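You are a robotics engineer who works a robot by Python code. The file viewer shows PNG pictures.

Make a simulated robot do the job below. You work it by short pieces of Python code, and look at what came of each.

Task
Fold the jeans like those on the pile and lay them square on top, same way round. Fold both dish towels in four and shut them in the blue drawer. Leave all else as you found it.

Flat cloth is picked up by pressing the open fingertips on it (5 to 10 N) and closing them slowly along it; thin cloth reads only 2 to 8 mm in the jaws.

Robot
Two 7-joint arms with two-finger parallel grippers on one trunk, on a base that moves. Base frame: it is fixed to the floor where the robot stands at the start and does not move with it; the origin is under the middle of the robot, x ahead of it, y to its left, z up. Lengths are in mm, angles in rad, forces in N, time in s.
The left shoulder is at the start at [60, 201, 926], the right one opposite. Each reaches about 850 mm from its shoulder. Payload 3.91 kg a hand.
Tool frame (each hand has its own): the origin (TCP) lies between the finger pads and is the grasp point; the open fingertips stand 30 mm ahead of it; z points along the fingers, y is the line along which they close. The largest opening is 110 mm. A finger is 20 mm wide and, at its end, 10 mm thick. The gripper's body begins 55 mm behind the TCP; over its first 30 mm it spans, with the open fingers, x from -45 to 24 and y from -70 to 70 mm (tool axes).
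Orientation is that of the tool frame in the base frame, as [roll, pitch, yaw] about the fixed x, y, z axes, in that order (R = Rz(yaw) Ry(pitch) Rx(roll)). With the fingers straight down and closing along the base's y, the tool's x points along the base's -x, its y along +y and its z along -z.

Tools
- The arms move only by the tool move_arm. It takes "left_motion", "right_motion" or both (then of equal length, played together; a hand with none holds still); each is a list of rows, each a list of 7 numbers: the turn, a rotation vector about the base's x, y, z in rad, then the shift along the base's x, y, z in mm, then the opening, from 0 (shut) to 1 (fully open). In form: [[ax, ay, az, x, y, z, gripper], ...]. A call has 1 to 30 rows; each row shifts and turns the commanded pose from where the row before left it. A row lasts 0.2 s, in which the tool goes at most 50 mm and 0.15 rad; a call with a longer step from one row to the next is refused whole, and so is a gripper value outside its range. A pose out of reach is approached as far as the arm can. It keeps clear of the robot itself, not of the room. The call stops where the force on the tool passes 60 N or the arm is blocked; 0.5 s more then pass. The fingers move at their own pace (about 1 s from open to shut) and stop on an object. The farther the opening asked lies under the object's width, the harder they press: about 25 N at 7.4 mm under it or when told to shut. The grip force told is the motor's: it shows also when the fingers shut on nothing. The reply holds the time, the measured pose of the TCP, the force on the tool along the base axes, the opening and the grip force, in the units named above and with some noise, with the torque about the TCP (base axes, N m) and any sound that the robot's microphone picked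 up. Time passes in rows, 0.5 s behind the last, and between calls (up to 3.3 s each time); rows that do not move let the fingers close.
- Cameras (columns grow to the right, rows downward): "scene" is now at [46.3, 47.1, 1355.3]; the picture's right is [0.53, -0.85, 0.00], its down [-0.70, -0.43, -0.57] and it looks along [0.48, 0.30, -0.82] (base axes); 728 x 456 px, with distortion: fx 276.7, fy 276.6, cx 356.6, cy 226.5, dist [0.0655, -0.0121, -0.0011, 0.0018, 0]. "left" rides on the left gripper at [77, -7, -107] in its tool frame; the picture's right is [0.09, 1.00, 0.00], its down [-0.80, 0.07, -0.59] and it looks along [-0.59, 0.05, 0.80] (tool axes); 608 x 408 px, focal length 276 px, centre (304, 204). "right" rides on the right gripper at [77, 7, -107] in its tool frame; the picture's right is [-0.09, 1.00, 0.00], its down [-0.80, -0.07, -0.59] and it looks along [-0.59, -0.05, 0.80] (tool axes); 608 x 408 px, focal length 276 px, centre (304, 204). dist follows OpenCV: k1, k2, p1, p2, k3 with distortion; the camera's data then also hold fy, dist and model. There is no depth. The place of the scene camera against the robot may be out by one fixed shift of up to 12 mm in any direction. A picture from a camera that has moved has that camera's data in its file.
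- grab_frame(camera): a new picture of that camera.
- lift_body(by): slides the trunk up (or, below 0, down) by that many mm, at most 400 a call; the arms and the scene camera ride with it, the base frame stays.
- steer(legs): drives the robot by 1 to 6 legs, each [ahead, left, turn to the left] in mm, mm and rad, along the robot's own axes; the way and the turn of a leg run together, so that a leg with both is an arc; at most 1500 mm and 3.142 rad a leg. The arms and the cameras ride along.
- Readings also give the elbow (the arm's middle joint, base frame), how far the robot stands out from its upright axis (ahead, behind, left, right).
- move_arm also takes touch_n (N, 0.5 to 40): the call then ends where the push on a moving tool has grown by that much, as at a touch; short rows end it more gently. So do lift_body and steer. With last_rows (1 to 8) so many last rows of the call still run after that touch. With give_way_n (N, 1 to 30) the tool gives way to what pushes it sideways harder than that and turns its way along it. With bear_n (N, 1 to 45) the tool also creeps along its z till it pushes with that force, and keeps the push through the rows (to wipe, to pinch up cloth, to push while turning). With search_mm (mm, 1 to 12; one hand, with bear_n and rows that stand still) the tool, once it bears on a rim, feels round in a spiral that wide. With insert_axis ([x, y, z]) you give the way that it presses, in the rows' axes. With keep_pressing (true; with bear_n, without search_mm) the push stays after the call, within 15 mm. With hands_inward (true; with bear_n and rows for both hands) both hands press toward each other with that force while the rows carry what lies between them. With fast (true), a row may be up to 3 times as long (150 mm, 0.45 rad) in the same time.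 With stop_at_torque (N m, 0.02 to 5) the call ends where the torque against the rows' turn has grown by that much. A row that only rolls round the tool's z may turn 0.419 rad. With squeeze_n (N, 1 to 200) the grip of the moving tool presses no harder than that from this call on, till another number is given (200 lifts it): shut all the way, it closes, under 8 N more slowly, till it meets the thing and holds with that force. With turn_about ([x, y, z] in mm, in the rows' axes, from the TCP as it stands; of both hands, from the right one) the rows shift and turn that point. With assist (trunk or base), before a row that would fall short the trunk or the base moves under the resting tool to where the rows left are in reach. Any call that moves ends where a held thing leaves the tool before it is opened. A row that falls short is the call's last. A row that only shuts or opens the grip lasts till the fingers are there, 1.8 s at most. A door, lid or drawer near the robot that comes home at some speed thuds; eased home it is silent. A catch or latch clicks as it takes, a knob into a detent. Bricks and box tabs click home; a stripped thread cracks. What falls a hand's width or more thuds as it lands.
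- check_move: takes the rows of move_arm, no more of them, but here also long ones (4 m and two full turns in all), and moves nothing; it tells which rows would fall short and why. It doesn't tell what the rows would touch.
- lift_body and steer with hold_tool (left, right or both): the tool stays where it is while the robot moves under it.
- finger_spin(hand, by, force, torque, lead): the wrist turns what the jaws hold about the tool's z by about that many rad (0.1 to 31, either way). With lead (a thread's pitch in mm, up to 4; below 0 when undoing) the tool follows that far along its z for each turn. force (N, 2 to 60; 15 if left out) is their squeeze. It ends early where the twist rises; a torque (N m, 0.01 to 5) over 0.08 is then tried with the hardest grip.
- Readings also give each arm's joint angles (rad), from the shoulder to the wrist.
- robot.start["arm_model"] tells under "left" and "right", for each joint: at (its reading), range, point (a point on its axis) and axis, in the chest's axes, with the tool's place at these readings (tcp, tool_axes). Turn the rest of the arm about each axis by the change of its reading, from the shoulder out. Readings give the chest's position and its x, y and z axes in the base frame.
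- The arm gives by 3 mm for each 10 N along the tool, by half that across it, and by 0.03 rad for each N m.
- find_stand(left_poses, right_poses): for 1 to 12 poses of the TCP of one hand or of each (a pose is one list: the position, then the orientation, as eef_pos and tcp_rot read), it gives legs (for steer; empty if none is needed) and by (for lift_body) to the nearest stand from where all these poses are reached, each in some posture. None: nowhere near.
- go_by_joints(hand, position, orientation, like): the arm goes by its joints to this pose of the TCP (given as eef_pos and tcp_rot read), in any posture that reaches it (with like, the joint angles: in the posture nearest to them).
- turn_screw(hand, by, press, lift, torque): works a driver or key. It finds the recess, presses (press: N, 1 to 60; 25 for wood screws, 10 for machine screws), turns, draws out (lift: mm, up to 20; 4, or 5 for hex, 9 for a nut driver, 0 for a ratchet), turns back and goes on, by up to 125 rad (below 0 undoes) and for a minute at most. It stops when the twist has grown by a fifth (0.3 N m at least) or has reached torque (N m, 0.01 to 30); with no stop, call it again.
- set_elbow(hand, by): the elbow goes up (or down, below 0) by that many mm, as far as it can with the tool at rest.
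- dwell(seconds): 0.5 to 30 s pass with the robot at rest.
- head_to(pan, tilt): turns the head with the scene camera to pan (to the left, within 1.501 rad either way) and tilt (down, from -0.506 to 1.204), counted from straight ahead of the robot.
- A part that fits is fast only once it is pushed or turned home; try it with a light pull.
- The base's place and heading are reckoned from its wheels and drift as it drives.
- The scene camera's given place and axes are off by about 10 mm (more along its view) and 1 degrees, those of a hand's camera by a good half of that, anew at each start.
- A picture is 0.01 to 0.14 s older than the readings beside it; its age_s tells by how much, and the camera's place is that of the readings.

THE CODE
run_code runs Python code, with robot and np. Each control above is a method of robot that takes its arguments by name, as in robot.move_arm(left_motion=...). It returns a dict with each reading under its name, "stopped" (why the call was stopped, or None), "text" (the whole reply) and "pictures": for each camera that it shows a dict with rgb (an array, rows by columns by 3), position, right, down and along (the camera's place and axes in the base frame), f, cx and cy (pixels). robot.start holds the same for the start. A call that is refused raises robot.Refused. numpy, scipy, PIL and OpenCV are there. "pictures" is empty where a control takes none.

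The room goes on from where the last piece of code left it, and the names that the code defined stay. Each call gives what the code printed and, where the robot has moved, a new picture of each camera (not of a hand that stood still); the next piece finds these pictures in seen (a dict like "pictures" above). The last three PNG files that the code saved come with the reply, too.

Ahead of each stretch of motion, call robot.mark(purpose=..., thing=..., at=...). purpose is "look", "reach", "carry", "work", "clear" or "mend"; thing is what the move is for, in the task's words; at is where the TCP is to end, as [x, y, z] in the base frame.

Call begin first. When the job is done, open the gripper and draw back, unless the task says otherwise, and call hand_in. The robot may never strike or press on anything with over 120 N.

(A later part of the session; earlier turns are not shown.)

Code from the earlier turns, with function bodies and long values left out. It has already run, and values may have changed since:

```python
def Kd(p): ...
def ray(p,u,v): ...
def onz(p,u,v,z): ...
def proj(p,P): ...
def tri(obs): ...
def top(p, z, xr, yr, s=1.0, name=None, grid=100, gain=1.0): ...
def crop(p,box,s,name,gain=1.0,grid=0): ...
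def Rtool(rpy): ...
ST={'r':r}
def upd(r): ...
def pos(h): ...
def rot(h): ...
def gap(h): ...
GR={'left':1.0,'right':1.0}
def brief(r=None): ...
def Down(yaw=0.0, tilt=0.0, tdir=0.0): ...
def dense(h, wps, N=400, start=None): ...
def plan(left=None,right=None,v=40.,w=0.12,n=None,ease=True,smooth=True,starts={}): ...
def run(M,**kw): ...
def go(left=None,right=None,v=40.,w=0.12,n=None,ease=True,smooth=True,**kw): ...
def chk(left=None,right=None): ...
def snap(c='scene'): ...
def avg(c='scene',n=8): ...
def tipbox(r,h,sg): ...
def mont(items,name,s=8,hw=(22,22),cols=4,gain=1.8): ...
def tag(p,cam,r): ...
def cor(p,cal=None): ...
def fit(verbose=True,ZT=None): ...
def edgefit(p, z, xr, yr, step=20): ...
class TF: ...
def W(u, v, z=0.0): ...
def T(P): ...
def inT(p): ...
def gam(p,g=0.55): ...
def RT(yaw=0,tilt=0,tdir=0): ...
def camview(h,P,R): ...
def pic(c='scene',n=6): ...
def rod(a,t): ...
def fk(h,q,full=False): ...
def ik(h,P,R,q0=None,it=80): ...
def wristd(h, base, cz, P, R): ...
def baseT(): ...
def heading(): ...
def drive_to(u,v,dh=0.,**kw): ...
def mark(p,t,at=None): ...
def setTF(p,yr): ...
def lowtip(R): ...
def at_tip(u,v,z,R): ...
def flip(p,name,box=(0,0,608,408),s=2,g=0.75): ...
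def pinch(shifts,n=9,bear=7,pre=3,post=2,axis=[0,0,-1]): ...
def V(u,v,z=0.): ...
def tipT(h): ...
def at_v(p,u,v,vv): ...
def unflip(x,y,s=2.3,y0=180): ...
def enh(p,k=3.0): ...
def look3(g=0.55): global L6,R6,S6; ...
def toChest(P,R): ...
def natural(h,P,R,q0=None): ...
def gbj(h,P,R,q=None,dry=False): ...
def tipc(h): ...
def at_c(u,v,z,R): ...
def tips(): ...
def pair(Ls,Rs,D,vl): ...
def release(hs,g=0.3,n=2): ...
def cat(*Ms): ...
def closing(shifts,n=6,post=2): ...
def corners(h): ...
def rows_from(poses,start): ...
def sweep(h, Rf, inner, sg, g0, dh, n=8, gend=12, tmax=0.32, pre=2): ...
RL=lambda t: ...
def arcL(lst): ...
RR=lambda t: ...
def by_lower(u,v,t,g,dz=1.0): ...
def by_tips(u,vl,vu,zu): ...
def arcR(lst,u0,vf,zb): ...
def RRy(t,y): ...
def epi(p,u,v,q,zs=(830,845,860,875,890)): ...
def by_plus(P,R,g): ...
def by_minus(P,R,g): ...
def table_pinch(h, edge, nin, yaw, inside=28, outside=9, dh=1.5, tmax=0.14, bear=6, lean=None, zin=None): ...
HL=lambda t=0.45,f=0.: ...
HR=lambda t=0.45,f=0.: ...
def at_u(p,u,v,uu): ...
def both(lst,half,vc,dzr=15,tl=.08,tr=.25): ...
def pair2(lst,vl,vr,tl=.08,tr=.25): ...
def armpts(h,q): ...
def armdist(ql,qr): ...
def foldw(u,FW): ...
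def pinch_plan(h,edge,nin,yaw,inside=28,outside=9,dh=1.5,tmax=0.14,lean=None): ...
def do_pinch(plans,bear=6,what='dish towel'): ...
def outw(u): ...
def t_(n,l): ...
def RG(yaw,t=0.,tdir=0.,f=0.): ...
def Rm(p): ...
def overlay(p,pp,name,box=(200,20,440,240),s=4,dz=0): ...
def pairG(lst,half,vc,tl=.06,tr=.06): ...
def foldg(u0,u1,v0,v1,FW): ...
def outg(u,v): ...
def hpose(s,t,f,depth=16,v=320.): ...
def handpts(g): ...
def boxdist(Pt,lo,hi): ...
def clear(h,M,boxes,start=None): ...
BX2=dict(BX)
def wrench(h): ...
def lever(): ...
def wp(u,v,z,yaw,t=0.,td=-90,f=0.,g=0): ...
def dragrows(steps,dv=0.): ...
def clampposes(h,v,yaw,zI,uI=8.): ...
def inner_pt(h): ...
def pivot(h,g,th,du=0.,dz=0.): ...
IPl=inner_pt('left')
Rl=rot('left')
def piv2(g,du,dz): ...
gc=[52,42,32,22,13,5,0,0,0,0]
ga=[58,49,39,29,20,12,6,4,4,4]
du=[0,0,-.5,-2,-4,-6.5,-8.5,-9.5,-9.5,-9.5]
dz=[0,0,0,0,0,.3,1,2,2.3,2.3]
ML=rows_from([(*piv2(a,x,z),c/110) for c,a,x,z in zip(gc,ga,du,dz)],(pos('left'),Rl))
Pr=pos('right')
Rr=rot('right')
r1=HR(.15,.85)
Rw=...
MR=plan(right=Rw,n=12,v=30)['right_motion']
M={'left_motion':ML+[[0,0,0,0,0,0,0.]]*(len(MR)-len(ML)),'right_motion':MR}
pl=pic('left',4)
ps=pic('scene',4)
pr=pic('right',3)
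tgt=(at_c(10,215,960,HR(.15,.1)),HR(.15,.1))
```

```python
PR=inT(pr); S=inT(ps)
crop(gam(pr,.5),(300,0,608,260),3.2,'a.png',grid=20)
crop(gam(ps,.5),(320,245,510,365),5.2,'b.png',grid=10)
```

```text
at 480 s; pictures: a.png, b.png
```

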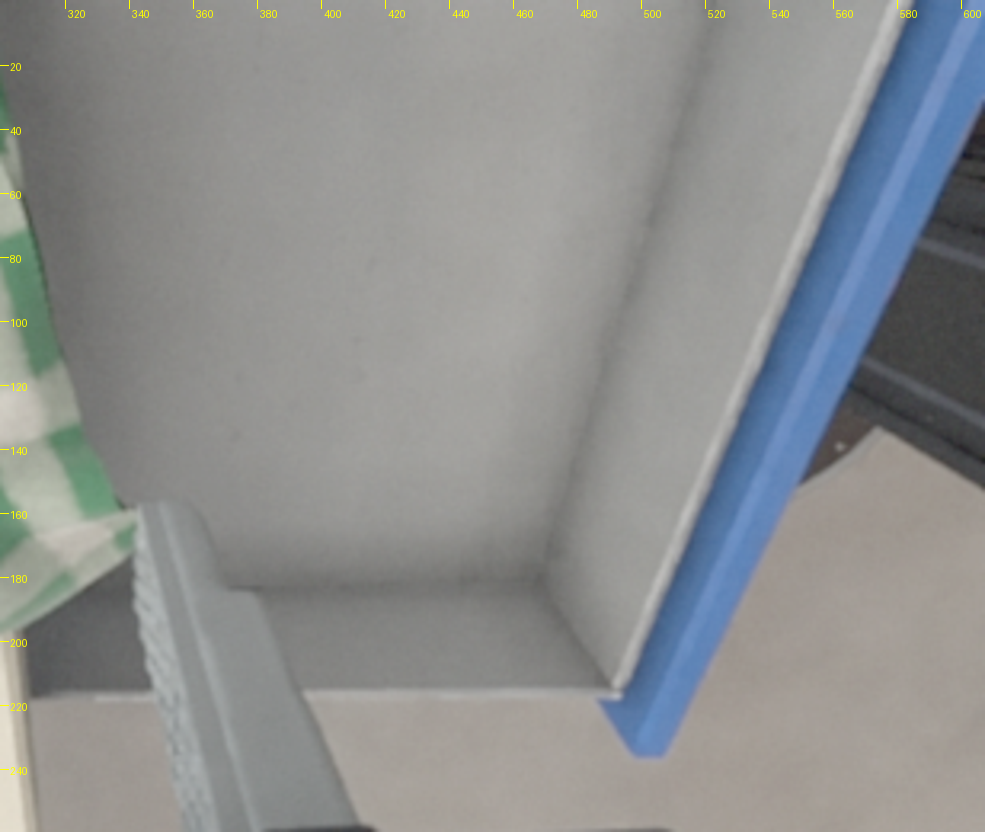

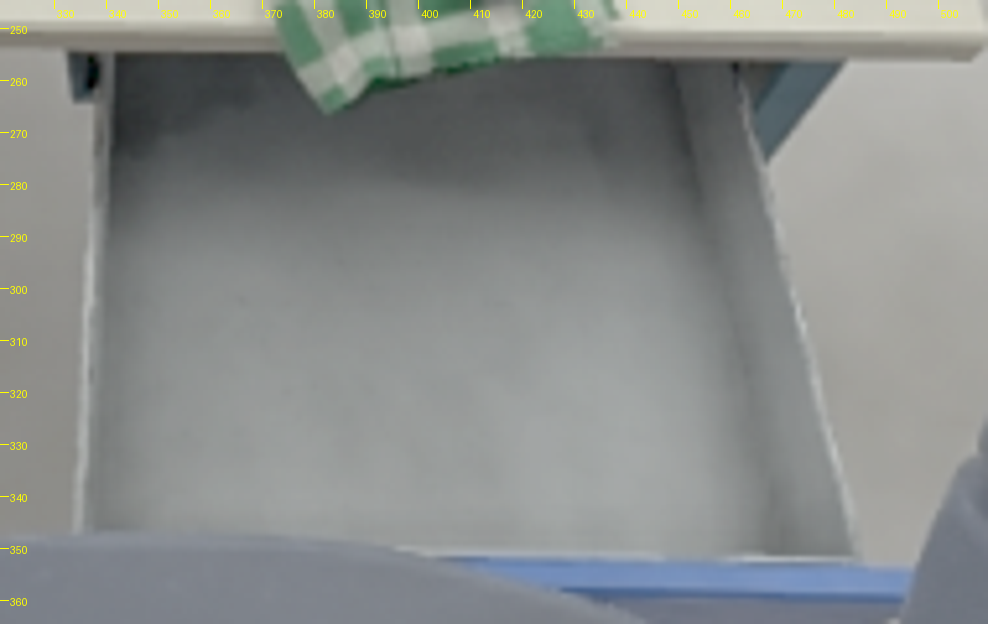

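```python
for v in (526,529,532): print(v,[at_v(PR,x,y,v).round(0) for x,y in ((470,180),(400,182.5),(491,214),(400,215),(500,236))])
for u in (-276,-279): print(u,[at_u(PR,x,y,u).round(0) for x,y in ((470,180),(495,90),(520,10),(491,214),(576,2))])
print([at_v(S,x,y,529).round(0) for x,y in ((340.5,260),(336.5,340))],[onz(S,x,y,630).round(0) for x,y in ((450,260),(468,345),(341,260),(338,340))],[onz(S,x,y,735).round(0) for x,y in ((462,262),(483,348))])
```

```text
526 [array([-277.,  526.,  635.]), array([-157.,  526.,  639.]), array([-273.,  526.,  731.]), array([-140.,  526.,  732.]), array([-264.,  526.,  779.])]
529 [array([-280.,  529.,  631.]), array([-158.,  529.,  634.]), array([-275.,  529.,  727.]), array([-141.,  529.,  728.]), array([-267.,  529.,  776.])]
532 [array([-282.,  532.,  626.]), array([-159.,  532.,  629.]), array([-277.,  532.,  724.]), array([-142.,  532.,  724.]), array([-269.,  532.,  772.])]
-276 [array([-276.,  524.,  638.]), array([-276.,  375.,  627.]), array([-276.,  278.,  627.]), array([-276.,  530.,  726.]), array([-276.,  268.,  723.])]
-279 [array([-279.,  528.,  632.]), array([-279.,  377.,  621.]), array([-279.,  278.,  621.]), array([-279.,  534.,  721.]), array([-279.,  268.,  718.])]
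[array([ -1., 529., 746.]), array([-258.,  529.,  764.])] [array([ 67., 117., 630.]), array([-235.,  120.,  630.]), array([ 61., 534., 630.]), array([-227.,  532.,  630.])] [array([  4., 118., 735.]), array([-265.,  120.,  735.])]
at 480 s; pictures: none, as the robot has not moved
```

```python
UC=-140
A1=[wp(-4,838,862,-90,f=.9),wp(12,832,955,-88,f=.52),wp(8,800,1058,-75,f=.15),wp(-70,670,1072,-36,f=.03)]
A2=[wp(-135,535,1020,-6),wp(UC,500,890,0)]
def laypath(v0,v1,zf,L):
    # v0: where the hand hangs at touch-down; v1: last place of the fingertips
    return [wp(UC,v0-18,zf+L+2,0,.05,90),wp(UC,v0-48,zf+L-12,0,.08,90),wp(UC,v0-100,zf+L-42,0,.1,90),wp(UC,v0-160,zf+L-92,0,.1,90),wp(UC,v1+38,zf+72,0,.1,90),wp(UC,v1+6,zf+30,0,.1,90),wp(UC,v1,zf+14,0,.1,90)]
A3=laypath(500,250,628,231)
chk(A1+A2+A3)
BX2.update(wallR=((-280,110,625),(100,121,730)),wallL=((-280,530,625),(100,542,730)),floor=((-280,110,615),(100,542,628)),panel=((-300,92,614),(-277,560,762)))
print(clear('left',plan(left=A2+A3,starts={'left':A1[-1]},v=45,w=.14),BX2,A1[-1][:2]))
```

```text
every row is in reach
{'slab': np.float64(78.0), 'leg': np.float64(146.1), 'panel': np.float64(32.0), 'bar': np.float64(108.5), 'wallR': np.float64(49.8), 'wallL': np.float64(136.4), 'apron': np.float64(113.0), 'floor': np.float64(13.0), 'chest': np.float64(67.0)}
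at 480 s; pictures: scene
```

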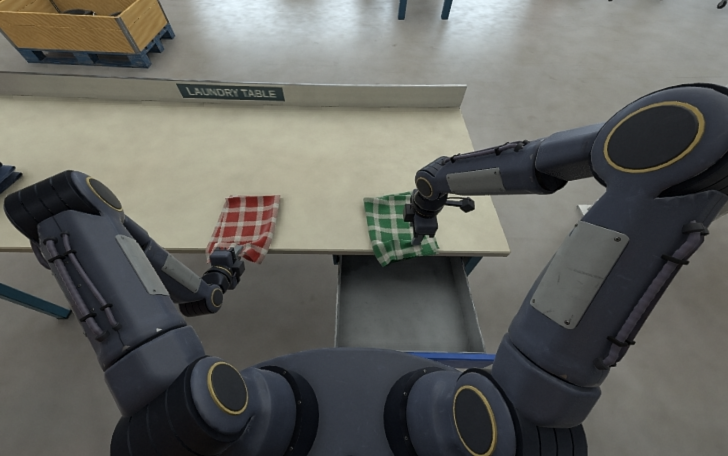

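```python
mark('carry','red dish towel',A1[-1][0])
go(left=A1,v=28,w=.11); tips()
ps=pic('scene',2); pl=pic('left',2); pr=pic('right',2)
crop(gam(ps,.6),(200,170,360,320),6,'a.png',grid=10)
```

```text
left tip [ -70.24   670.264 1070.709] gap 4.6 g 25.0 F [-0.6, -0.7, -1.2]
right tip [-24.457 320.34  948.75 ] gap 45.4 g 0.1 F [-0.2, 0.4, 0.3]
at 485 s; pictures: scene, left, a.png
```

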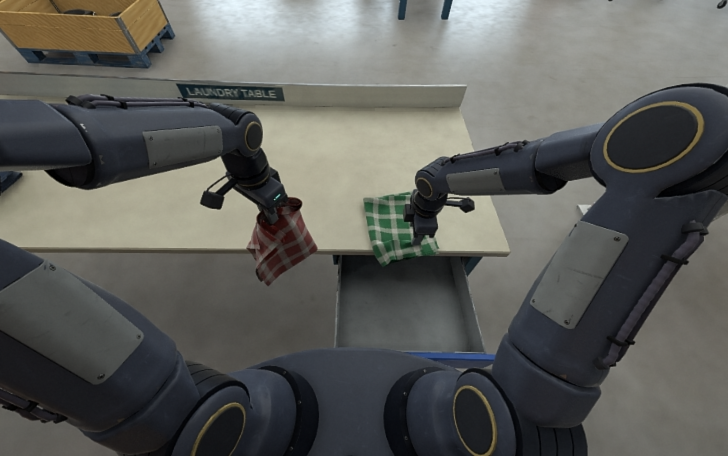

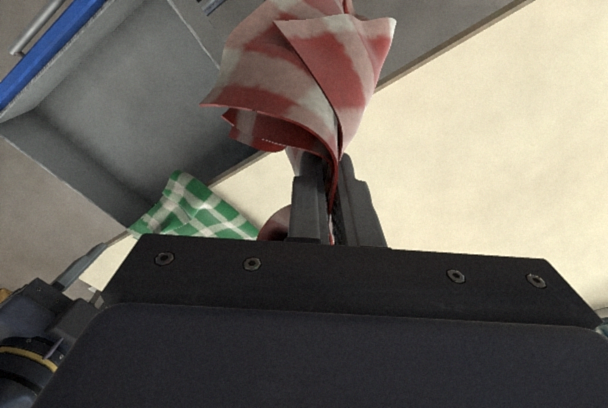

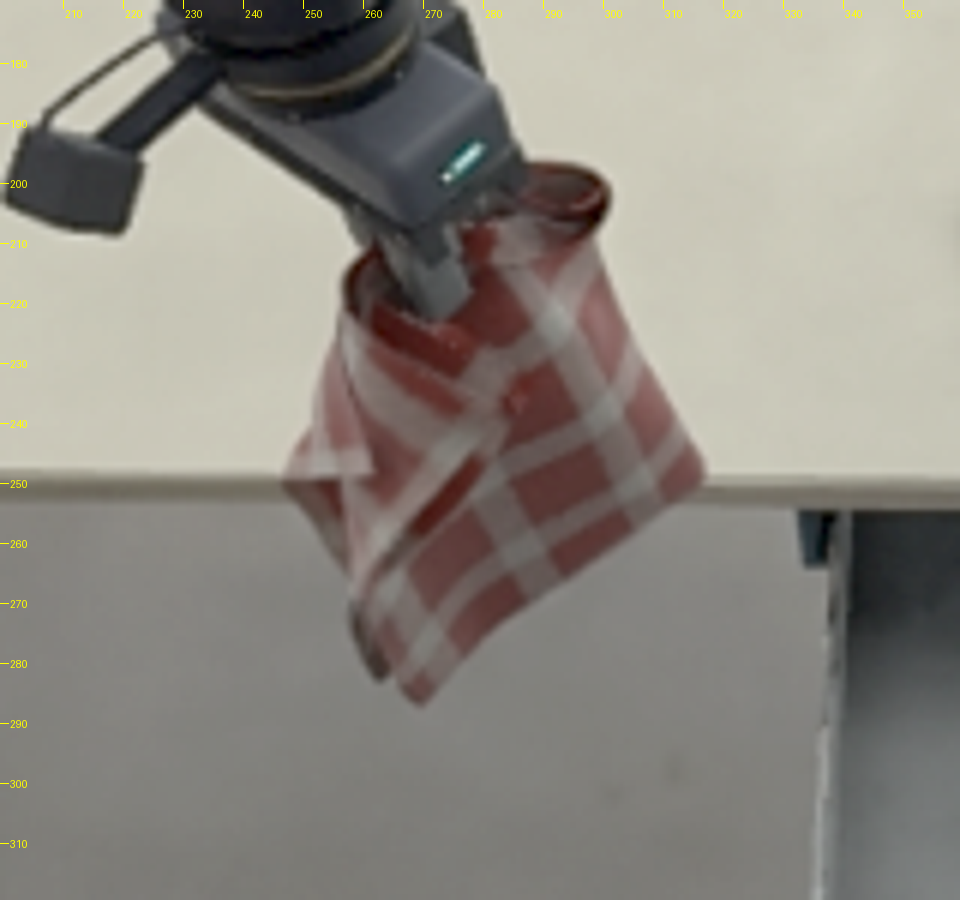

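```python
mark('carry','red dish towel',A2[-1][0])
go(left=A2,v=24,w=.1); tips()
ps=pic('scene',2); pl=pic('left',2); pr=pic('right',2)
crop(gam(ps,.55),(290,220,450,360),6,'a.png',grid=10)
```

```text
left tip [-140.434  500.532  889.4  ] gap 4.6 g 25.5 F [-0.7, -0.7, -1.3]
right tip [-24.429 319.741 948.65 ] gap 45.4 g 0.1 F [-0.3, 0.4, 0.2]
at 489 s; pictures: scene, left, a.png
```

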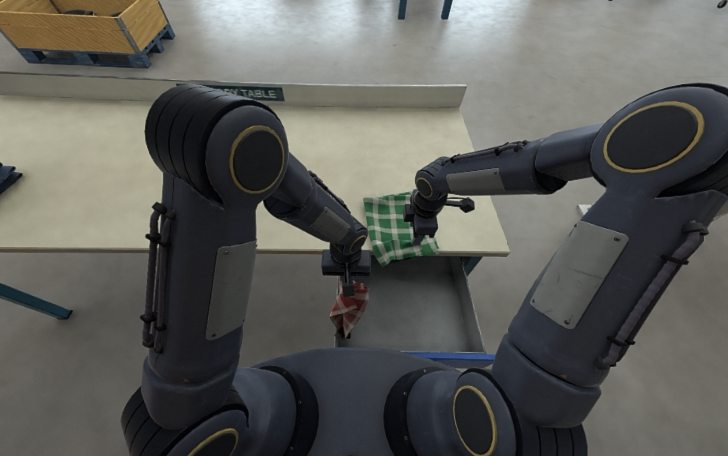

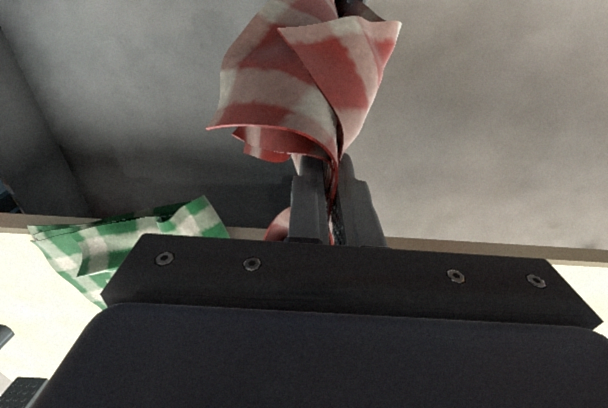

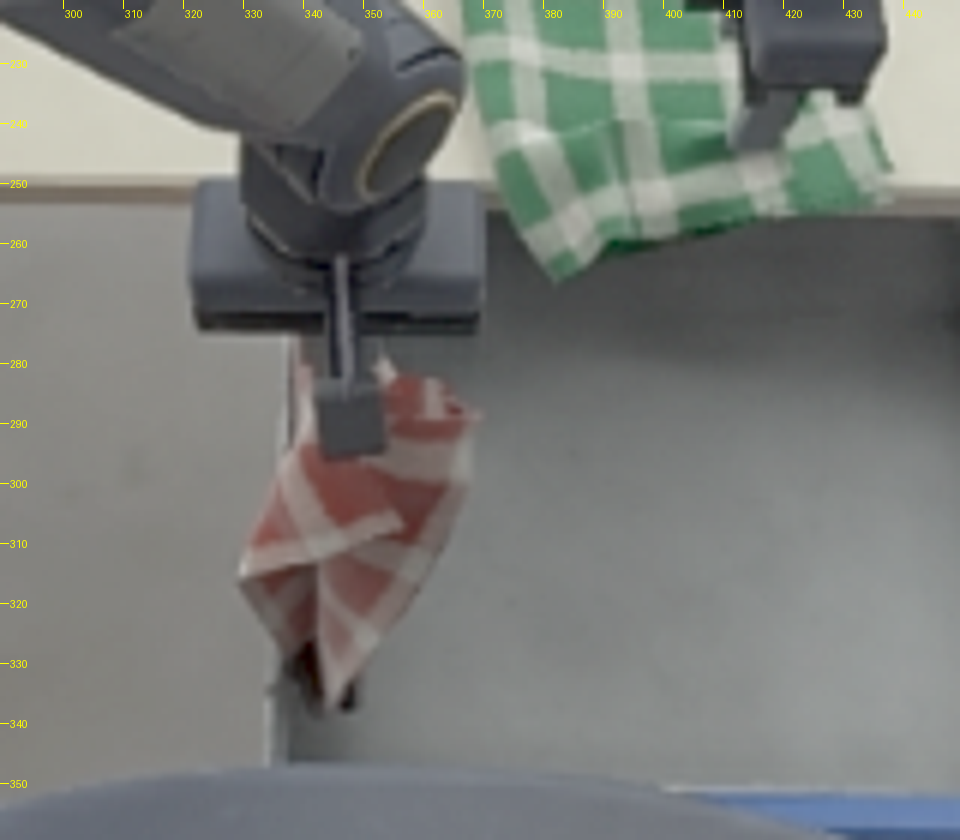

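```python
mark('carry','red dish towel',A3[4][0])
go(left=A3[:5],v=17); tips()
ps=pic('scene',2); pl=pic('left',2); pr=pic('right',2)
crop(gam(pl,.55),(100,0,608,260),2,'a.png',grid=20)
crop(gam(pr,.5),(300,0,608,260),3.2,'b.png',grid=20)
```

```text
left tip [-138.891  288.504  700.355] gap 4.6 g 25.1 F [-0.8, -0.5, -1.2]
right tip [-24.411 319.341 948.55 ] gap 45.4 g 0.1 F [-0.4, 0.5, 0.3]
at 495 s; pictures: scene, left, a.png, b.png
```

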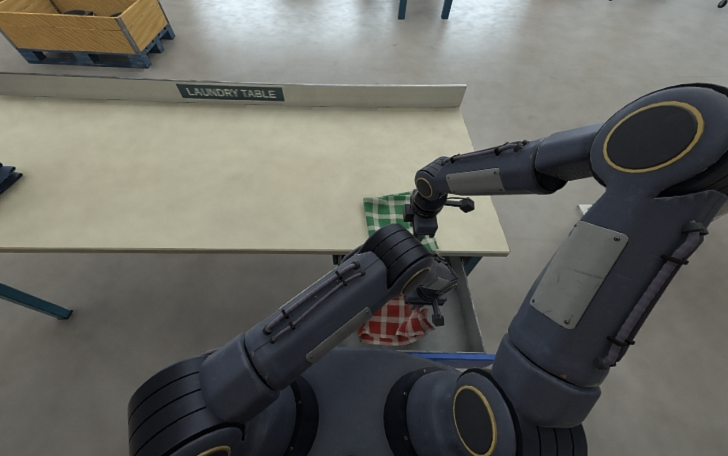

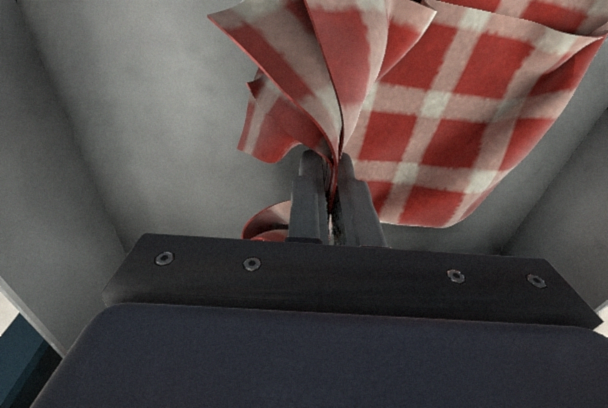

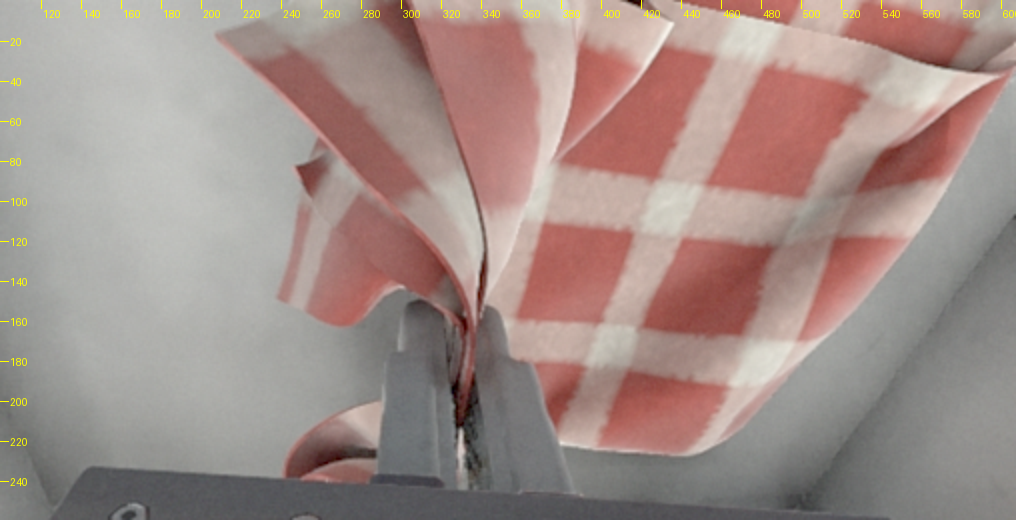

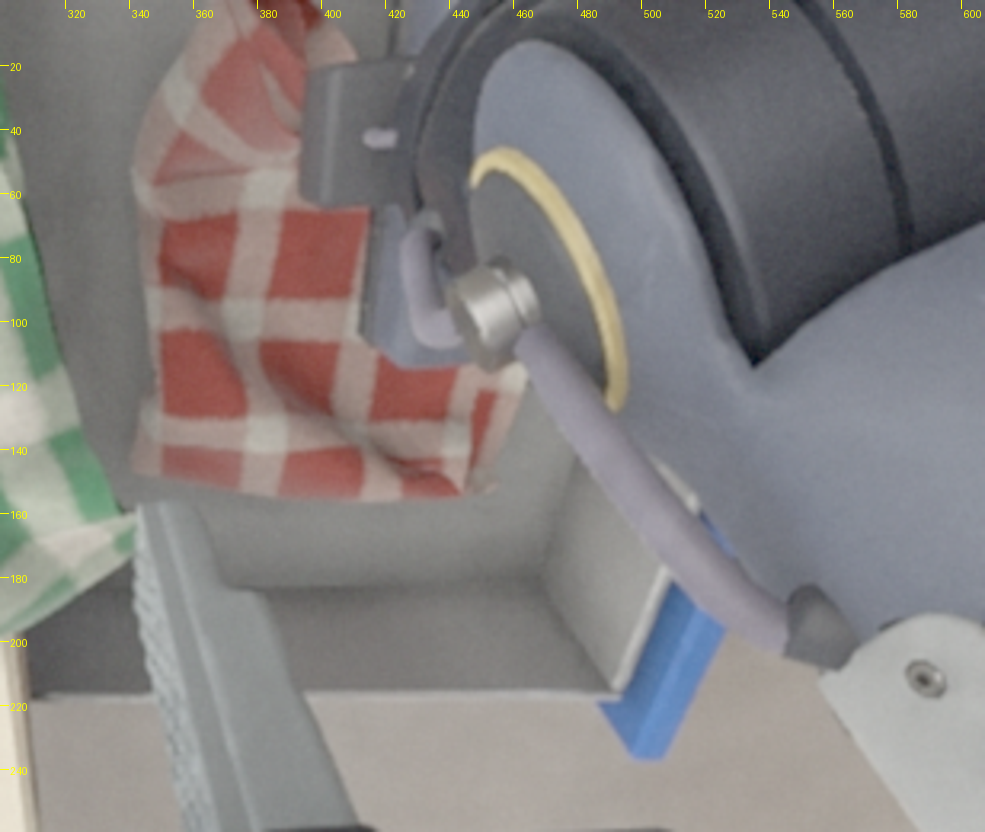

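```python
PR=inT(pr); S=inT(ps); PL=inT(pl)
print([onz(PR,x,y,636).round(0) for x,y in ((341,147),(400,156),(445,154),(454,152),(347,90))])
crop(gam(ps,.5),(345,280,465,355),8,'a.png',grid=10)
print([onz(PL,x,y,630).round(0) for x,y in ((238,148),(270,162),(248,82))])
chk([wp(UC,250,658,0,.15,90),wp(UC,232,642,0,.15,90),wp(UC,220,660,0,.12,90),wp(UC,225,780,0,0,90)])
```

```text
[array([-50., 451., 636.]), array([-151.,  472.,  636.]), array([-224.,  472.,  636.]), array([-237.,  468.,  636.]), array([-60., 358., 636.])]
[array([-114.,  234.,  630.]), array([-103.,  259.,  630.]), array([-164.,  243.,  630.])]
every row is in reach
at 495 s; pictures: scene, a.png
```

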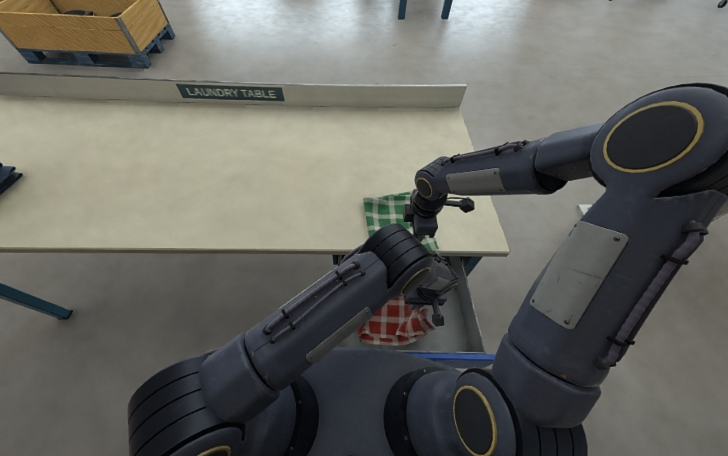

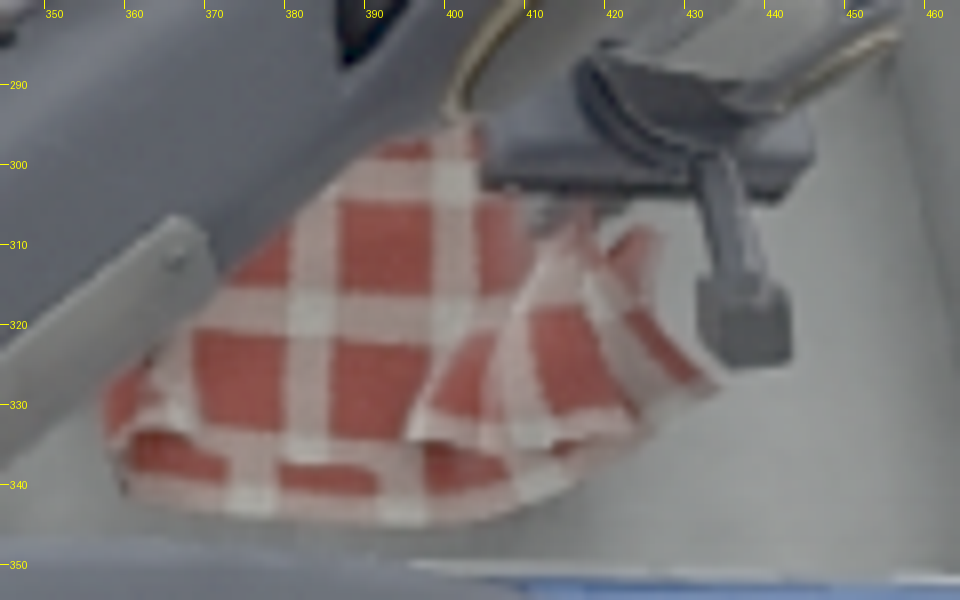

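```python
import inspect
print(brief())
from PIL import Image
ps=pic('scene',3); pl=pic('left',3); pr=pic('right',3)
Image.fromarray(ps['rgb'].astype('uint8')).resize((1456,912),Image.LANCZOS).save('s.png')
Image.fromarray(pl['rgb'].astype('uint8')).resize((1216,816),Image.LANCZOS).save('l.png')
Image.fromarray(pr['rgb'].astype('uint8')).resize((1216,816),Image.LANCZOS).save('r.png')
```

```text
t 494.6 stopped: None | base [-53.2, 527.8, -0.037] chest z 1144.9
  left [300.3, 311.5, 730.2] [3.04, 0.007, 3.103] F [-0.8, -0.5, -1.2] gap 4.6 g 25.1 elb [207.0, 447.0, 1191.0]
  right [413.4, 340.0, 978.4] [-3.042, 0.009, -1.62] F [-0.4, 0.5, 0.3] gap 45.4 g 0.1 elb [200.0, 222.0, 1400.0]
  >> left joints allow a turn about the tool's z of [4.538, -2.269]
None
at 495 s; pictures: s.png, l.png, r.png
```

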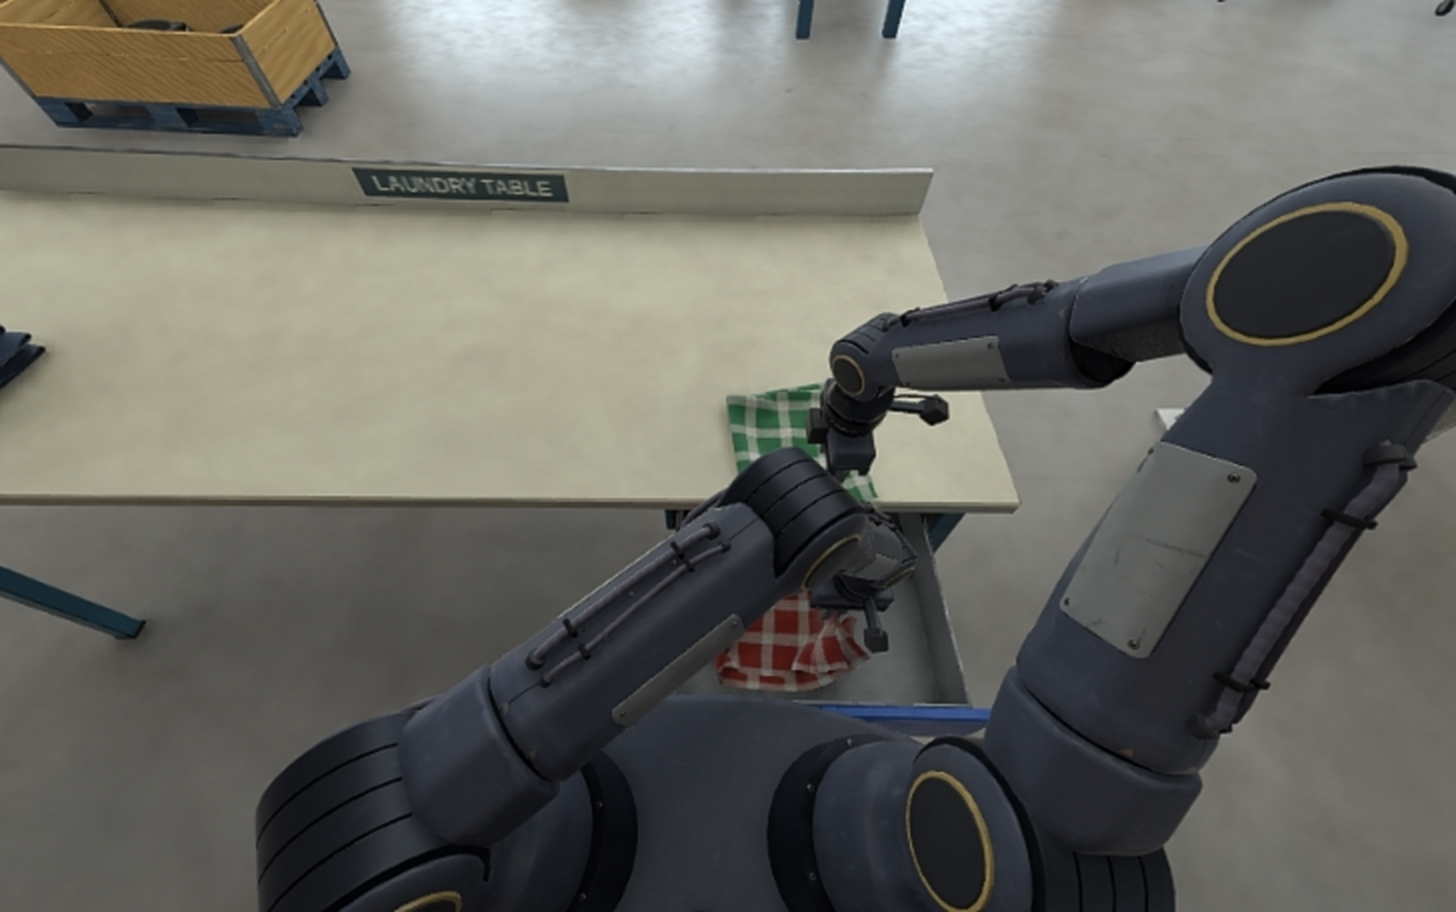

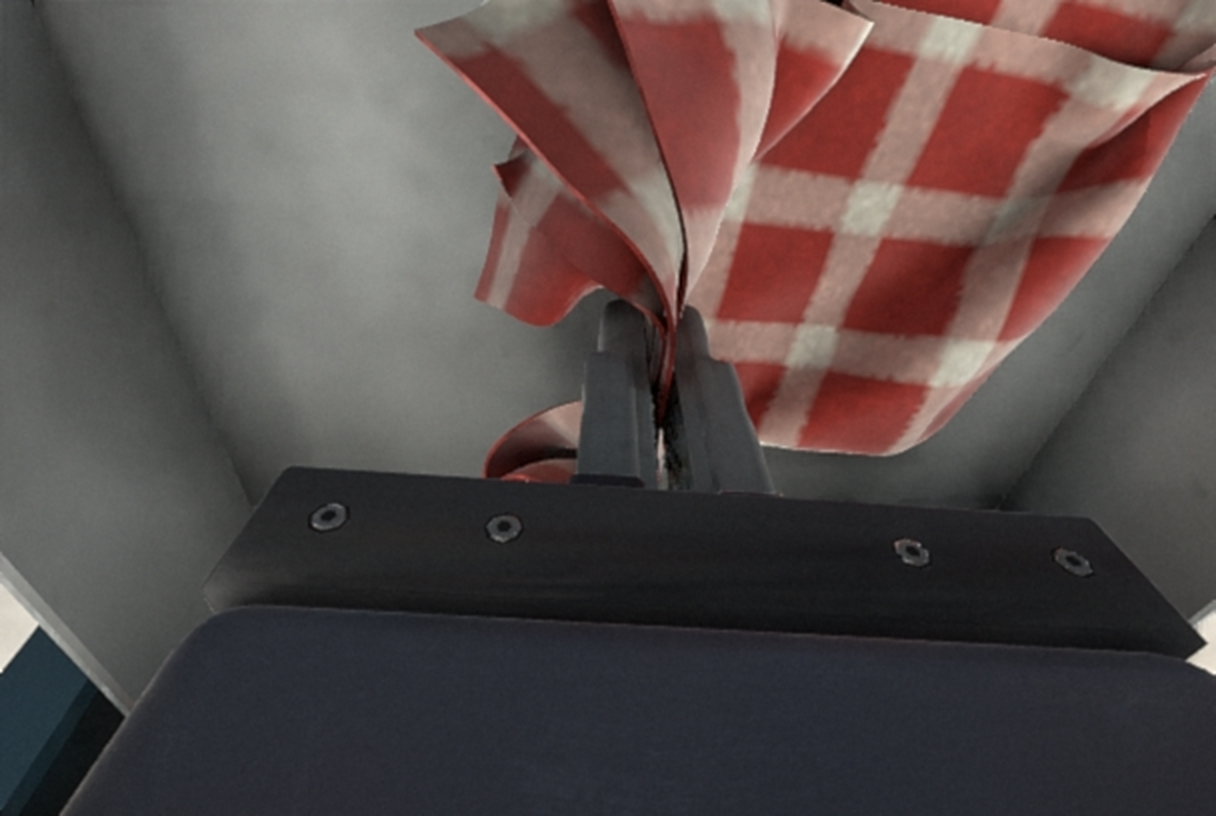

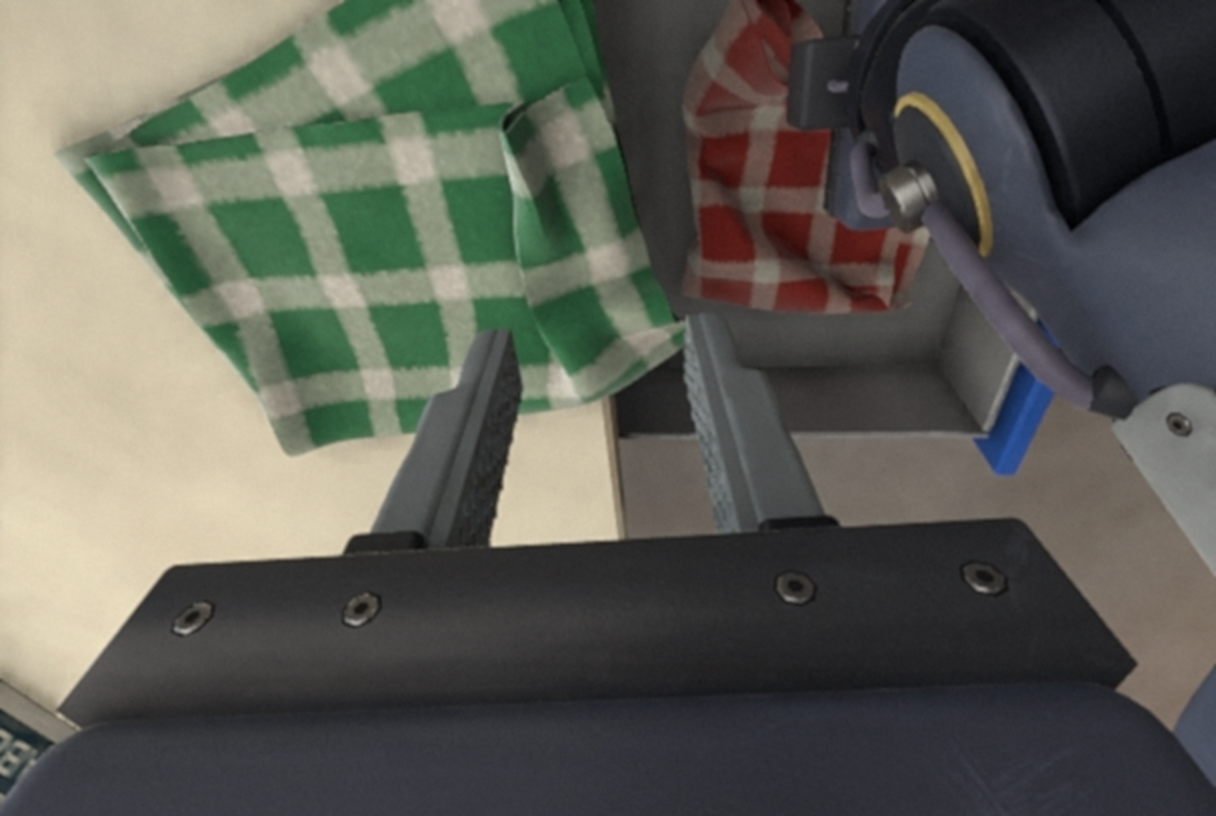

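```python
A4=[wp(UC,252,660,0,.15,90),wp(UC,236,642,0,.15,90)]
chk(left=A4)
mark('carry','red dish towel',A4[-1][0])
go(left=A4,v=25)
print(tipc('left'))
ps=pic('scene',3); pl=pic('left',3); pr=pic('right',3)
crop(ps,(300,230,520,380),6,'s.png',gain=1.3)
Image.fromarray(pl['rgb'].astype('uint8')).resize((1216,816),Image.LANCZOS).save('l.png')
Image.fromarray(pr['rgb'].astype('uint8')).resize((1216,816),Image.LANCZOS).save('r.png')
```

```text
every row is in reach
[-140.003  235.637  642.635]
at 497 s; pictures: scene, left, s.png, l.png, r.png
```

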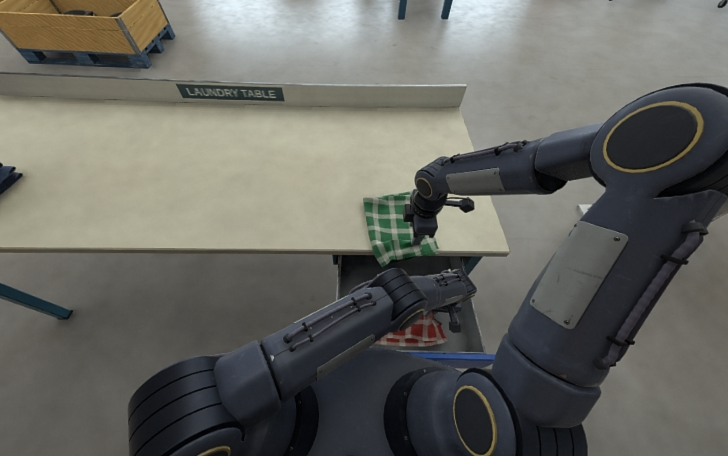

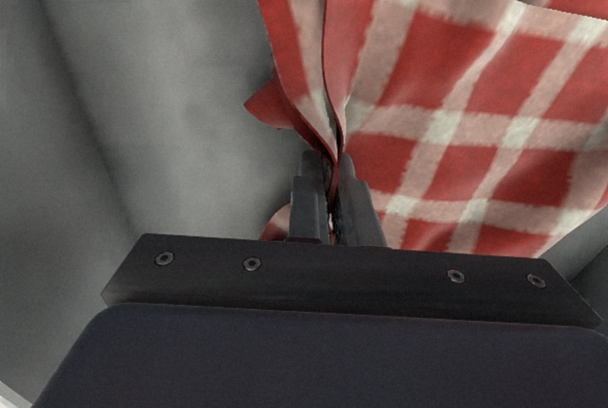

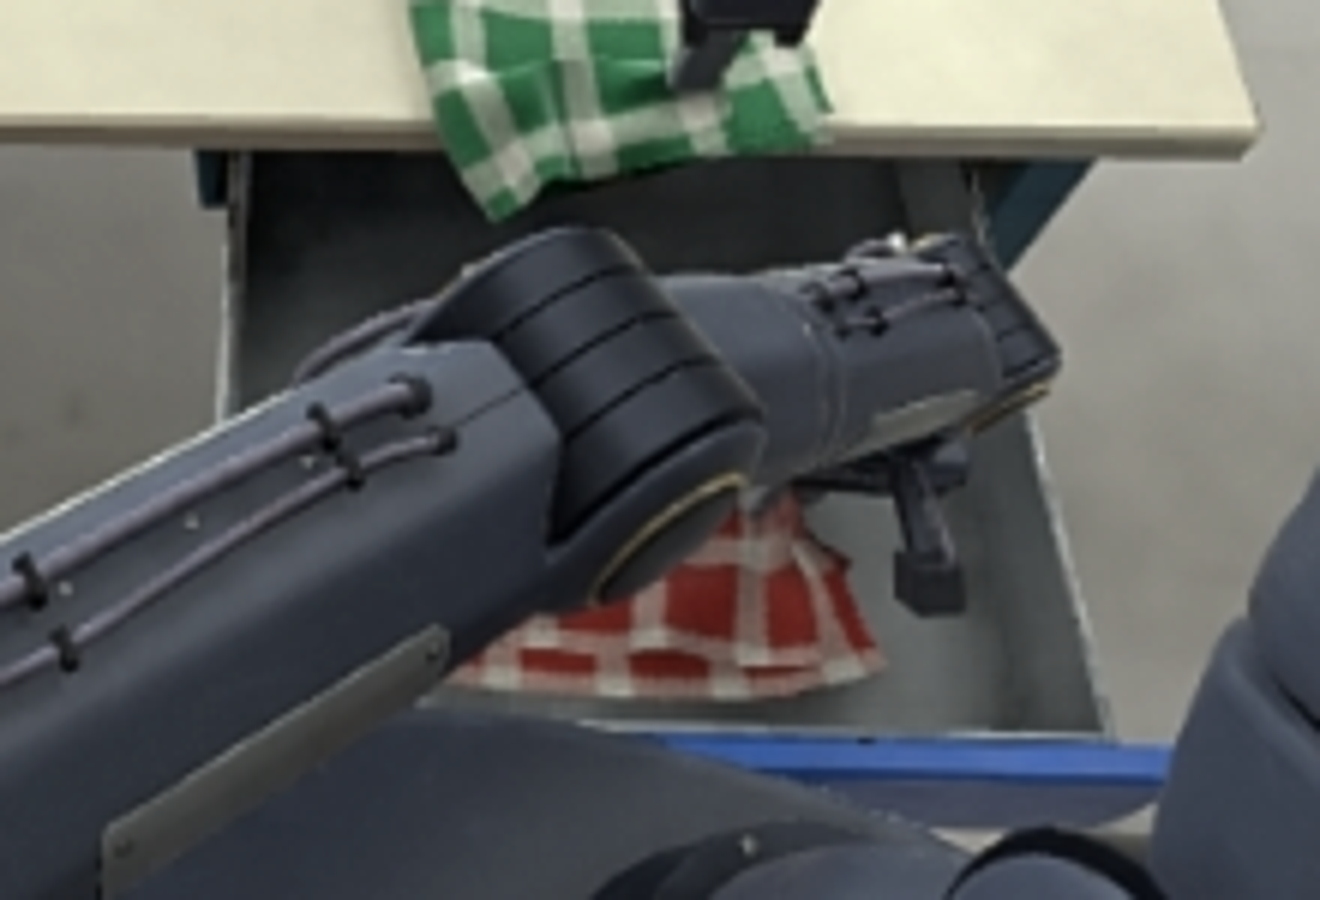

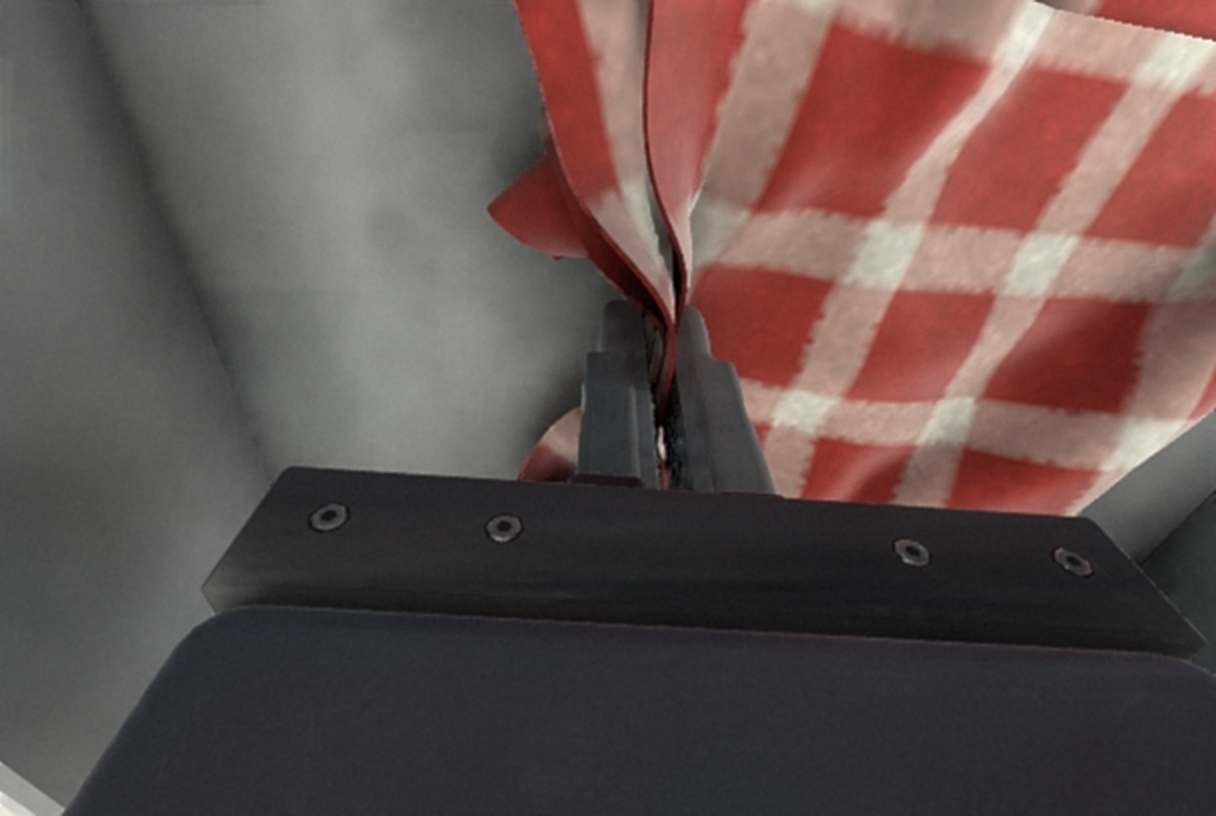

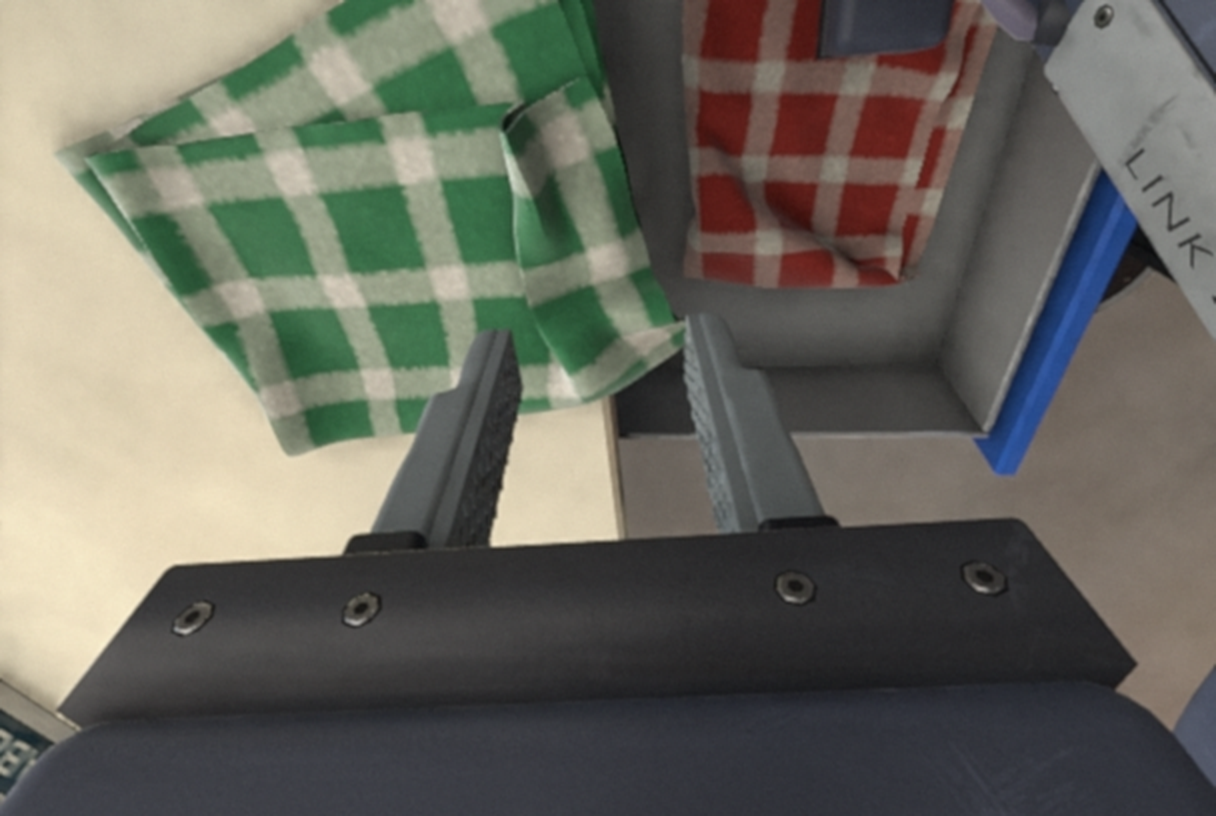

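```python
A5=[wp(UC,228,646,0,.15,90,g=.35),wp(UC,214,668,0,.12,90,g=.45),wp(UC,235,740,0,.05,90,g=.5),wp(UC-10,285,815,0,0,90,g=.56)]
chk(left=A5)
M=cat(release(['left'],.25,2),plan(left=A5,v=35)) if False else None
print(BX2)
```

```text
every row is in reach
{'slab': ((0, -10, 783), (800, 2100, 820)), 'leg': ((35, 25, 0), (85, 80, 790)), 'panel': ((-300, 92, 614), (-277, 560, 762)), 'bar': ((-342, 236, 675), (-328, 412, 689)), 'wallR': ((-280, 110, 625), (100, 121, 730)), 'wallL': ((-280, 530, 625), (100, 542, 730)), 'apron': ((35, 0, 753), (80, 2000, 790)), 'floor': ((-280, 110, 615), (100, 542, 628)), 'chest': ((-700, 250, 900), (-312, 720, 1250))}
at 497 s; pictures: scene
```

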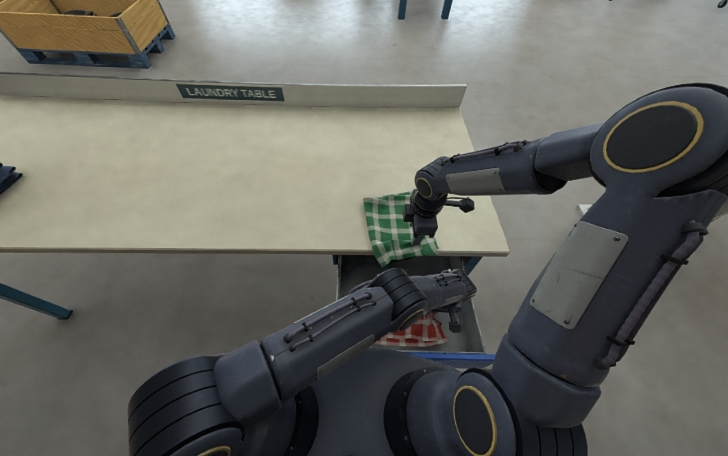

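```python
A5=[wp(UC,226,642,0,.15,90,g=.28),wp(UC,214,646,0,.12,90,g=.36),wp(UC,206,675,0,.10,90,g=.4),wp(UC,235,745,0,.05,90,g=.48),wp(UC-10,270,800,0,0,90,g=.56)]
chk(left=A5)
M=cat(plan(left=A5[:1],n=3,ease=False),plan(left=A5[1:],v=28,starts={'left':A5[0]}))
print(len(M['left_motion']),clear('left',M,BX2))
mark('clear','red dish towel',A5[-1][0])
run(M); print(tipc('left'))
ps=pic('scene',3); pl=pic('left',3); pr=pic('right',3)
crop(ps,(300,230,520,380),6,'s.png',gain=1.3)
Image.fromarray(pl['rgb'].astype('uint8')).resize((1216,816),Image.LANCZOS).save('l.png')
Image.fromarray(pr['rgb'].astype('uint8')).resize((1216,816),Image.LANCZOS).save('r.png')
```

```text
left hand would fall short: row 1, 2 (row 1: joint 2 at its end (1 is at the shoulder); short by 7.0 mm and 0.0 rad; another posture of the arm reaches the last pose; with assist the robot looks for a place from which the rows are in reach)
11 {'slab': np.float64(77.4), 'leg': np.float64(124.3), 'panel': np.float64(32.0), 'bar': np.float64(110.6), 'wallR': np.float64(11.7), 'wallL': np.float64(227.0), 'apron': np.float64(112.5), 'floor': np.float64(10.2), 'chest': np.float64(57.0)}
[-140.756  232.459  643.144]
at 497 s; pictures: scene, left, s.png, l.png, r.png
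```

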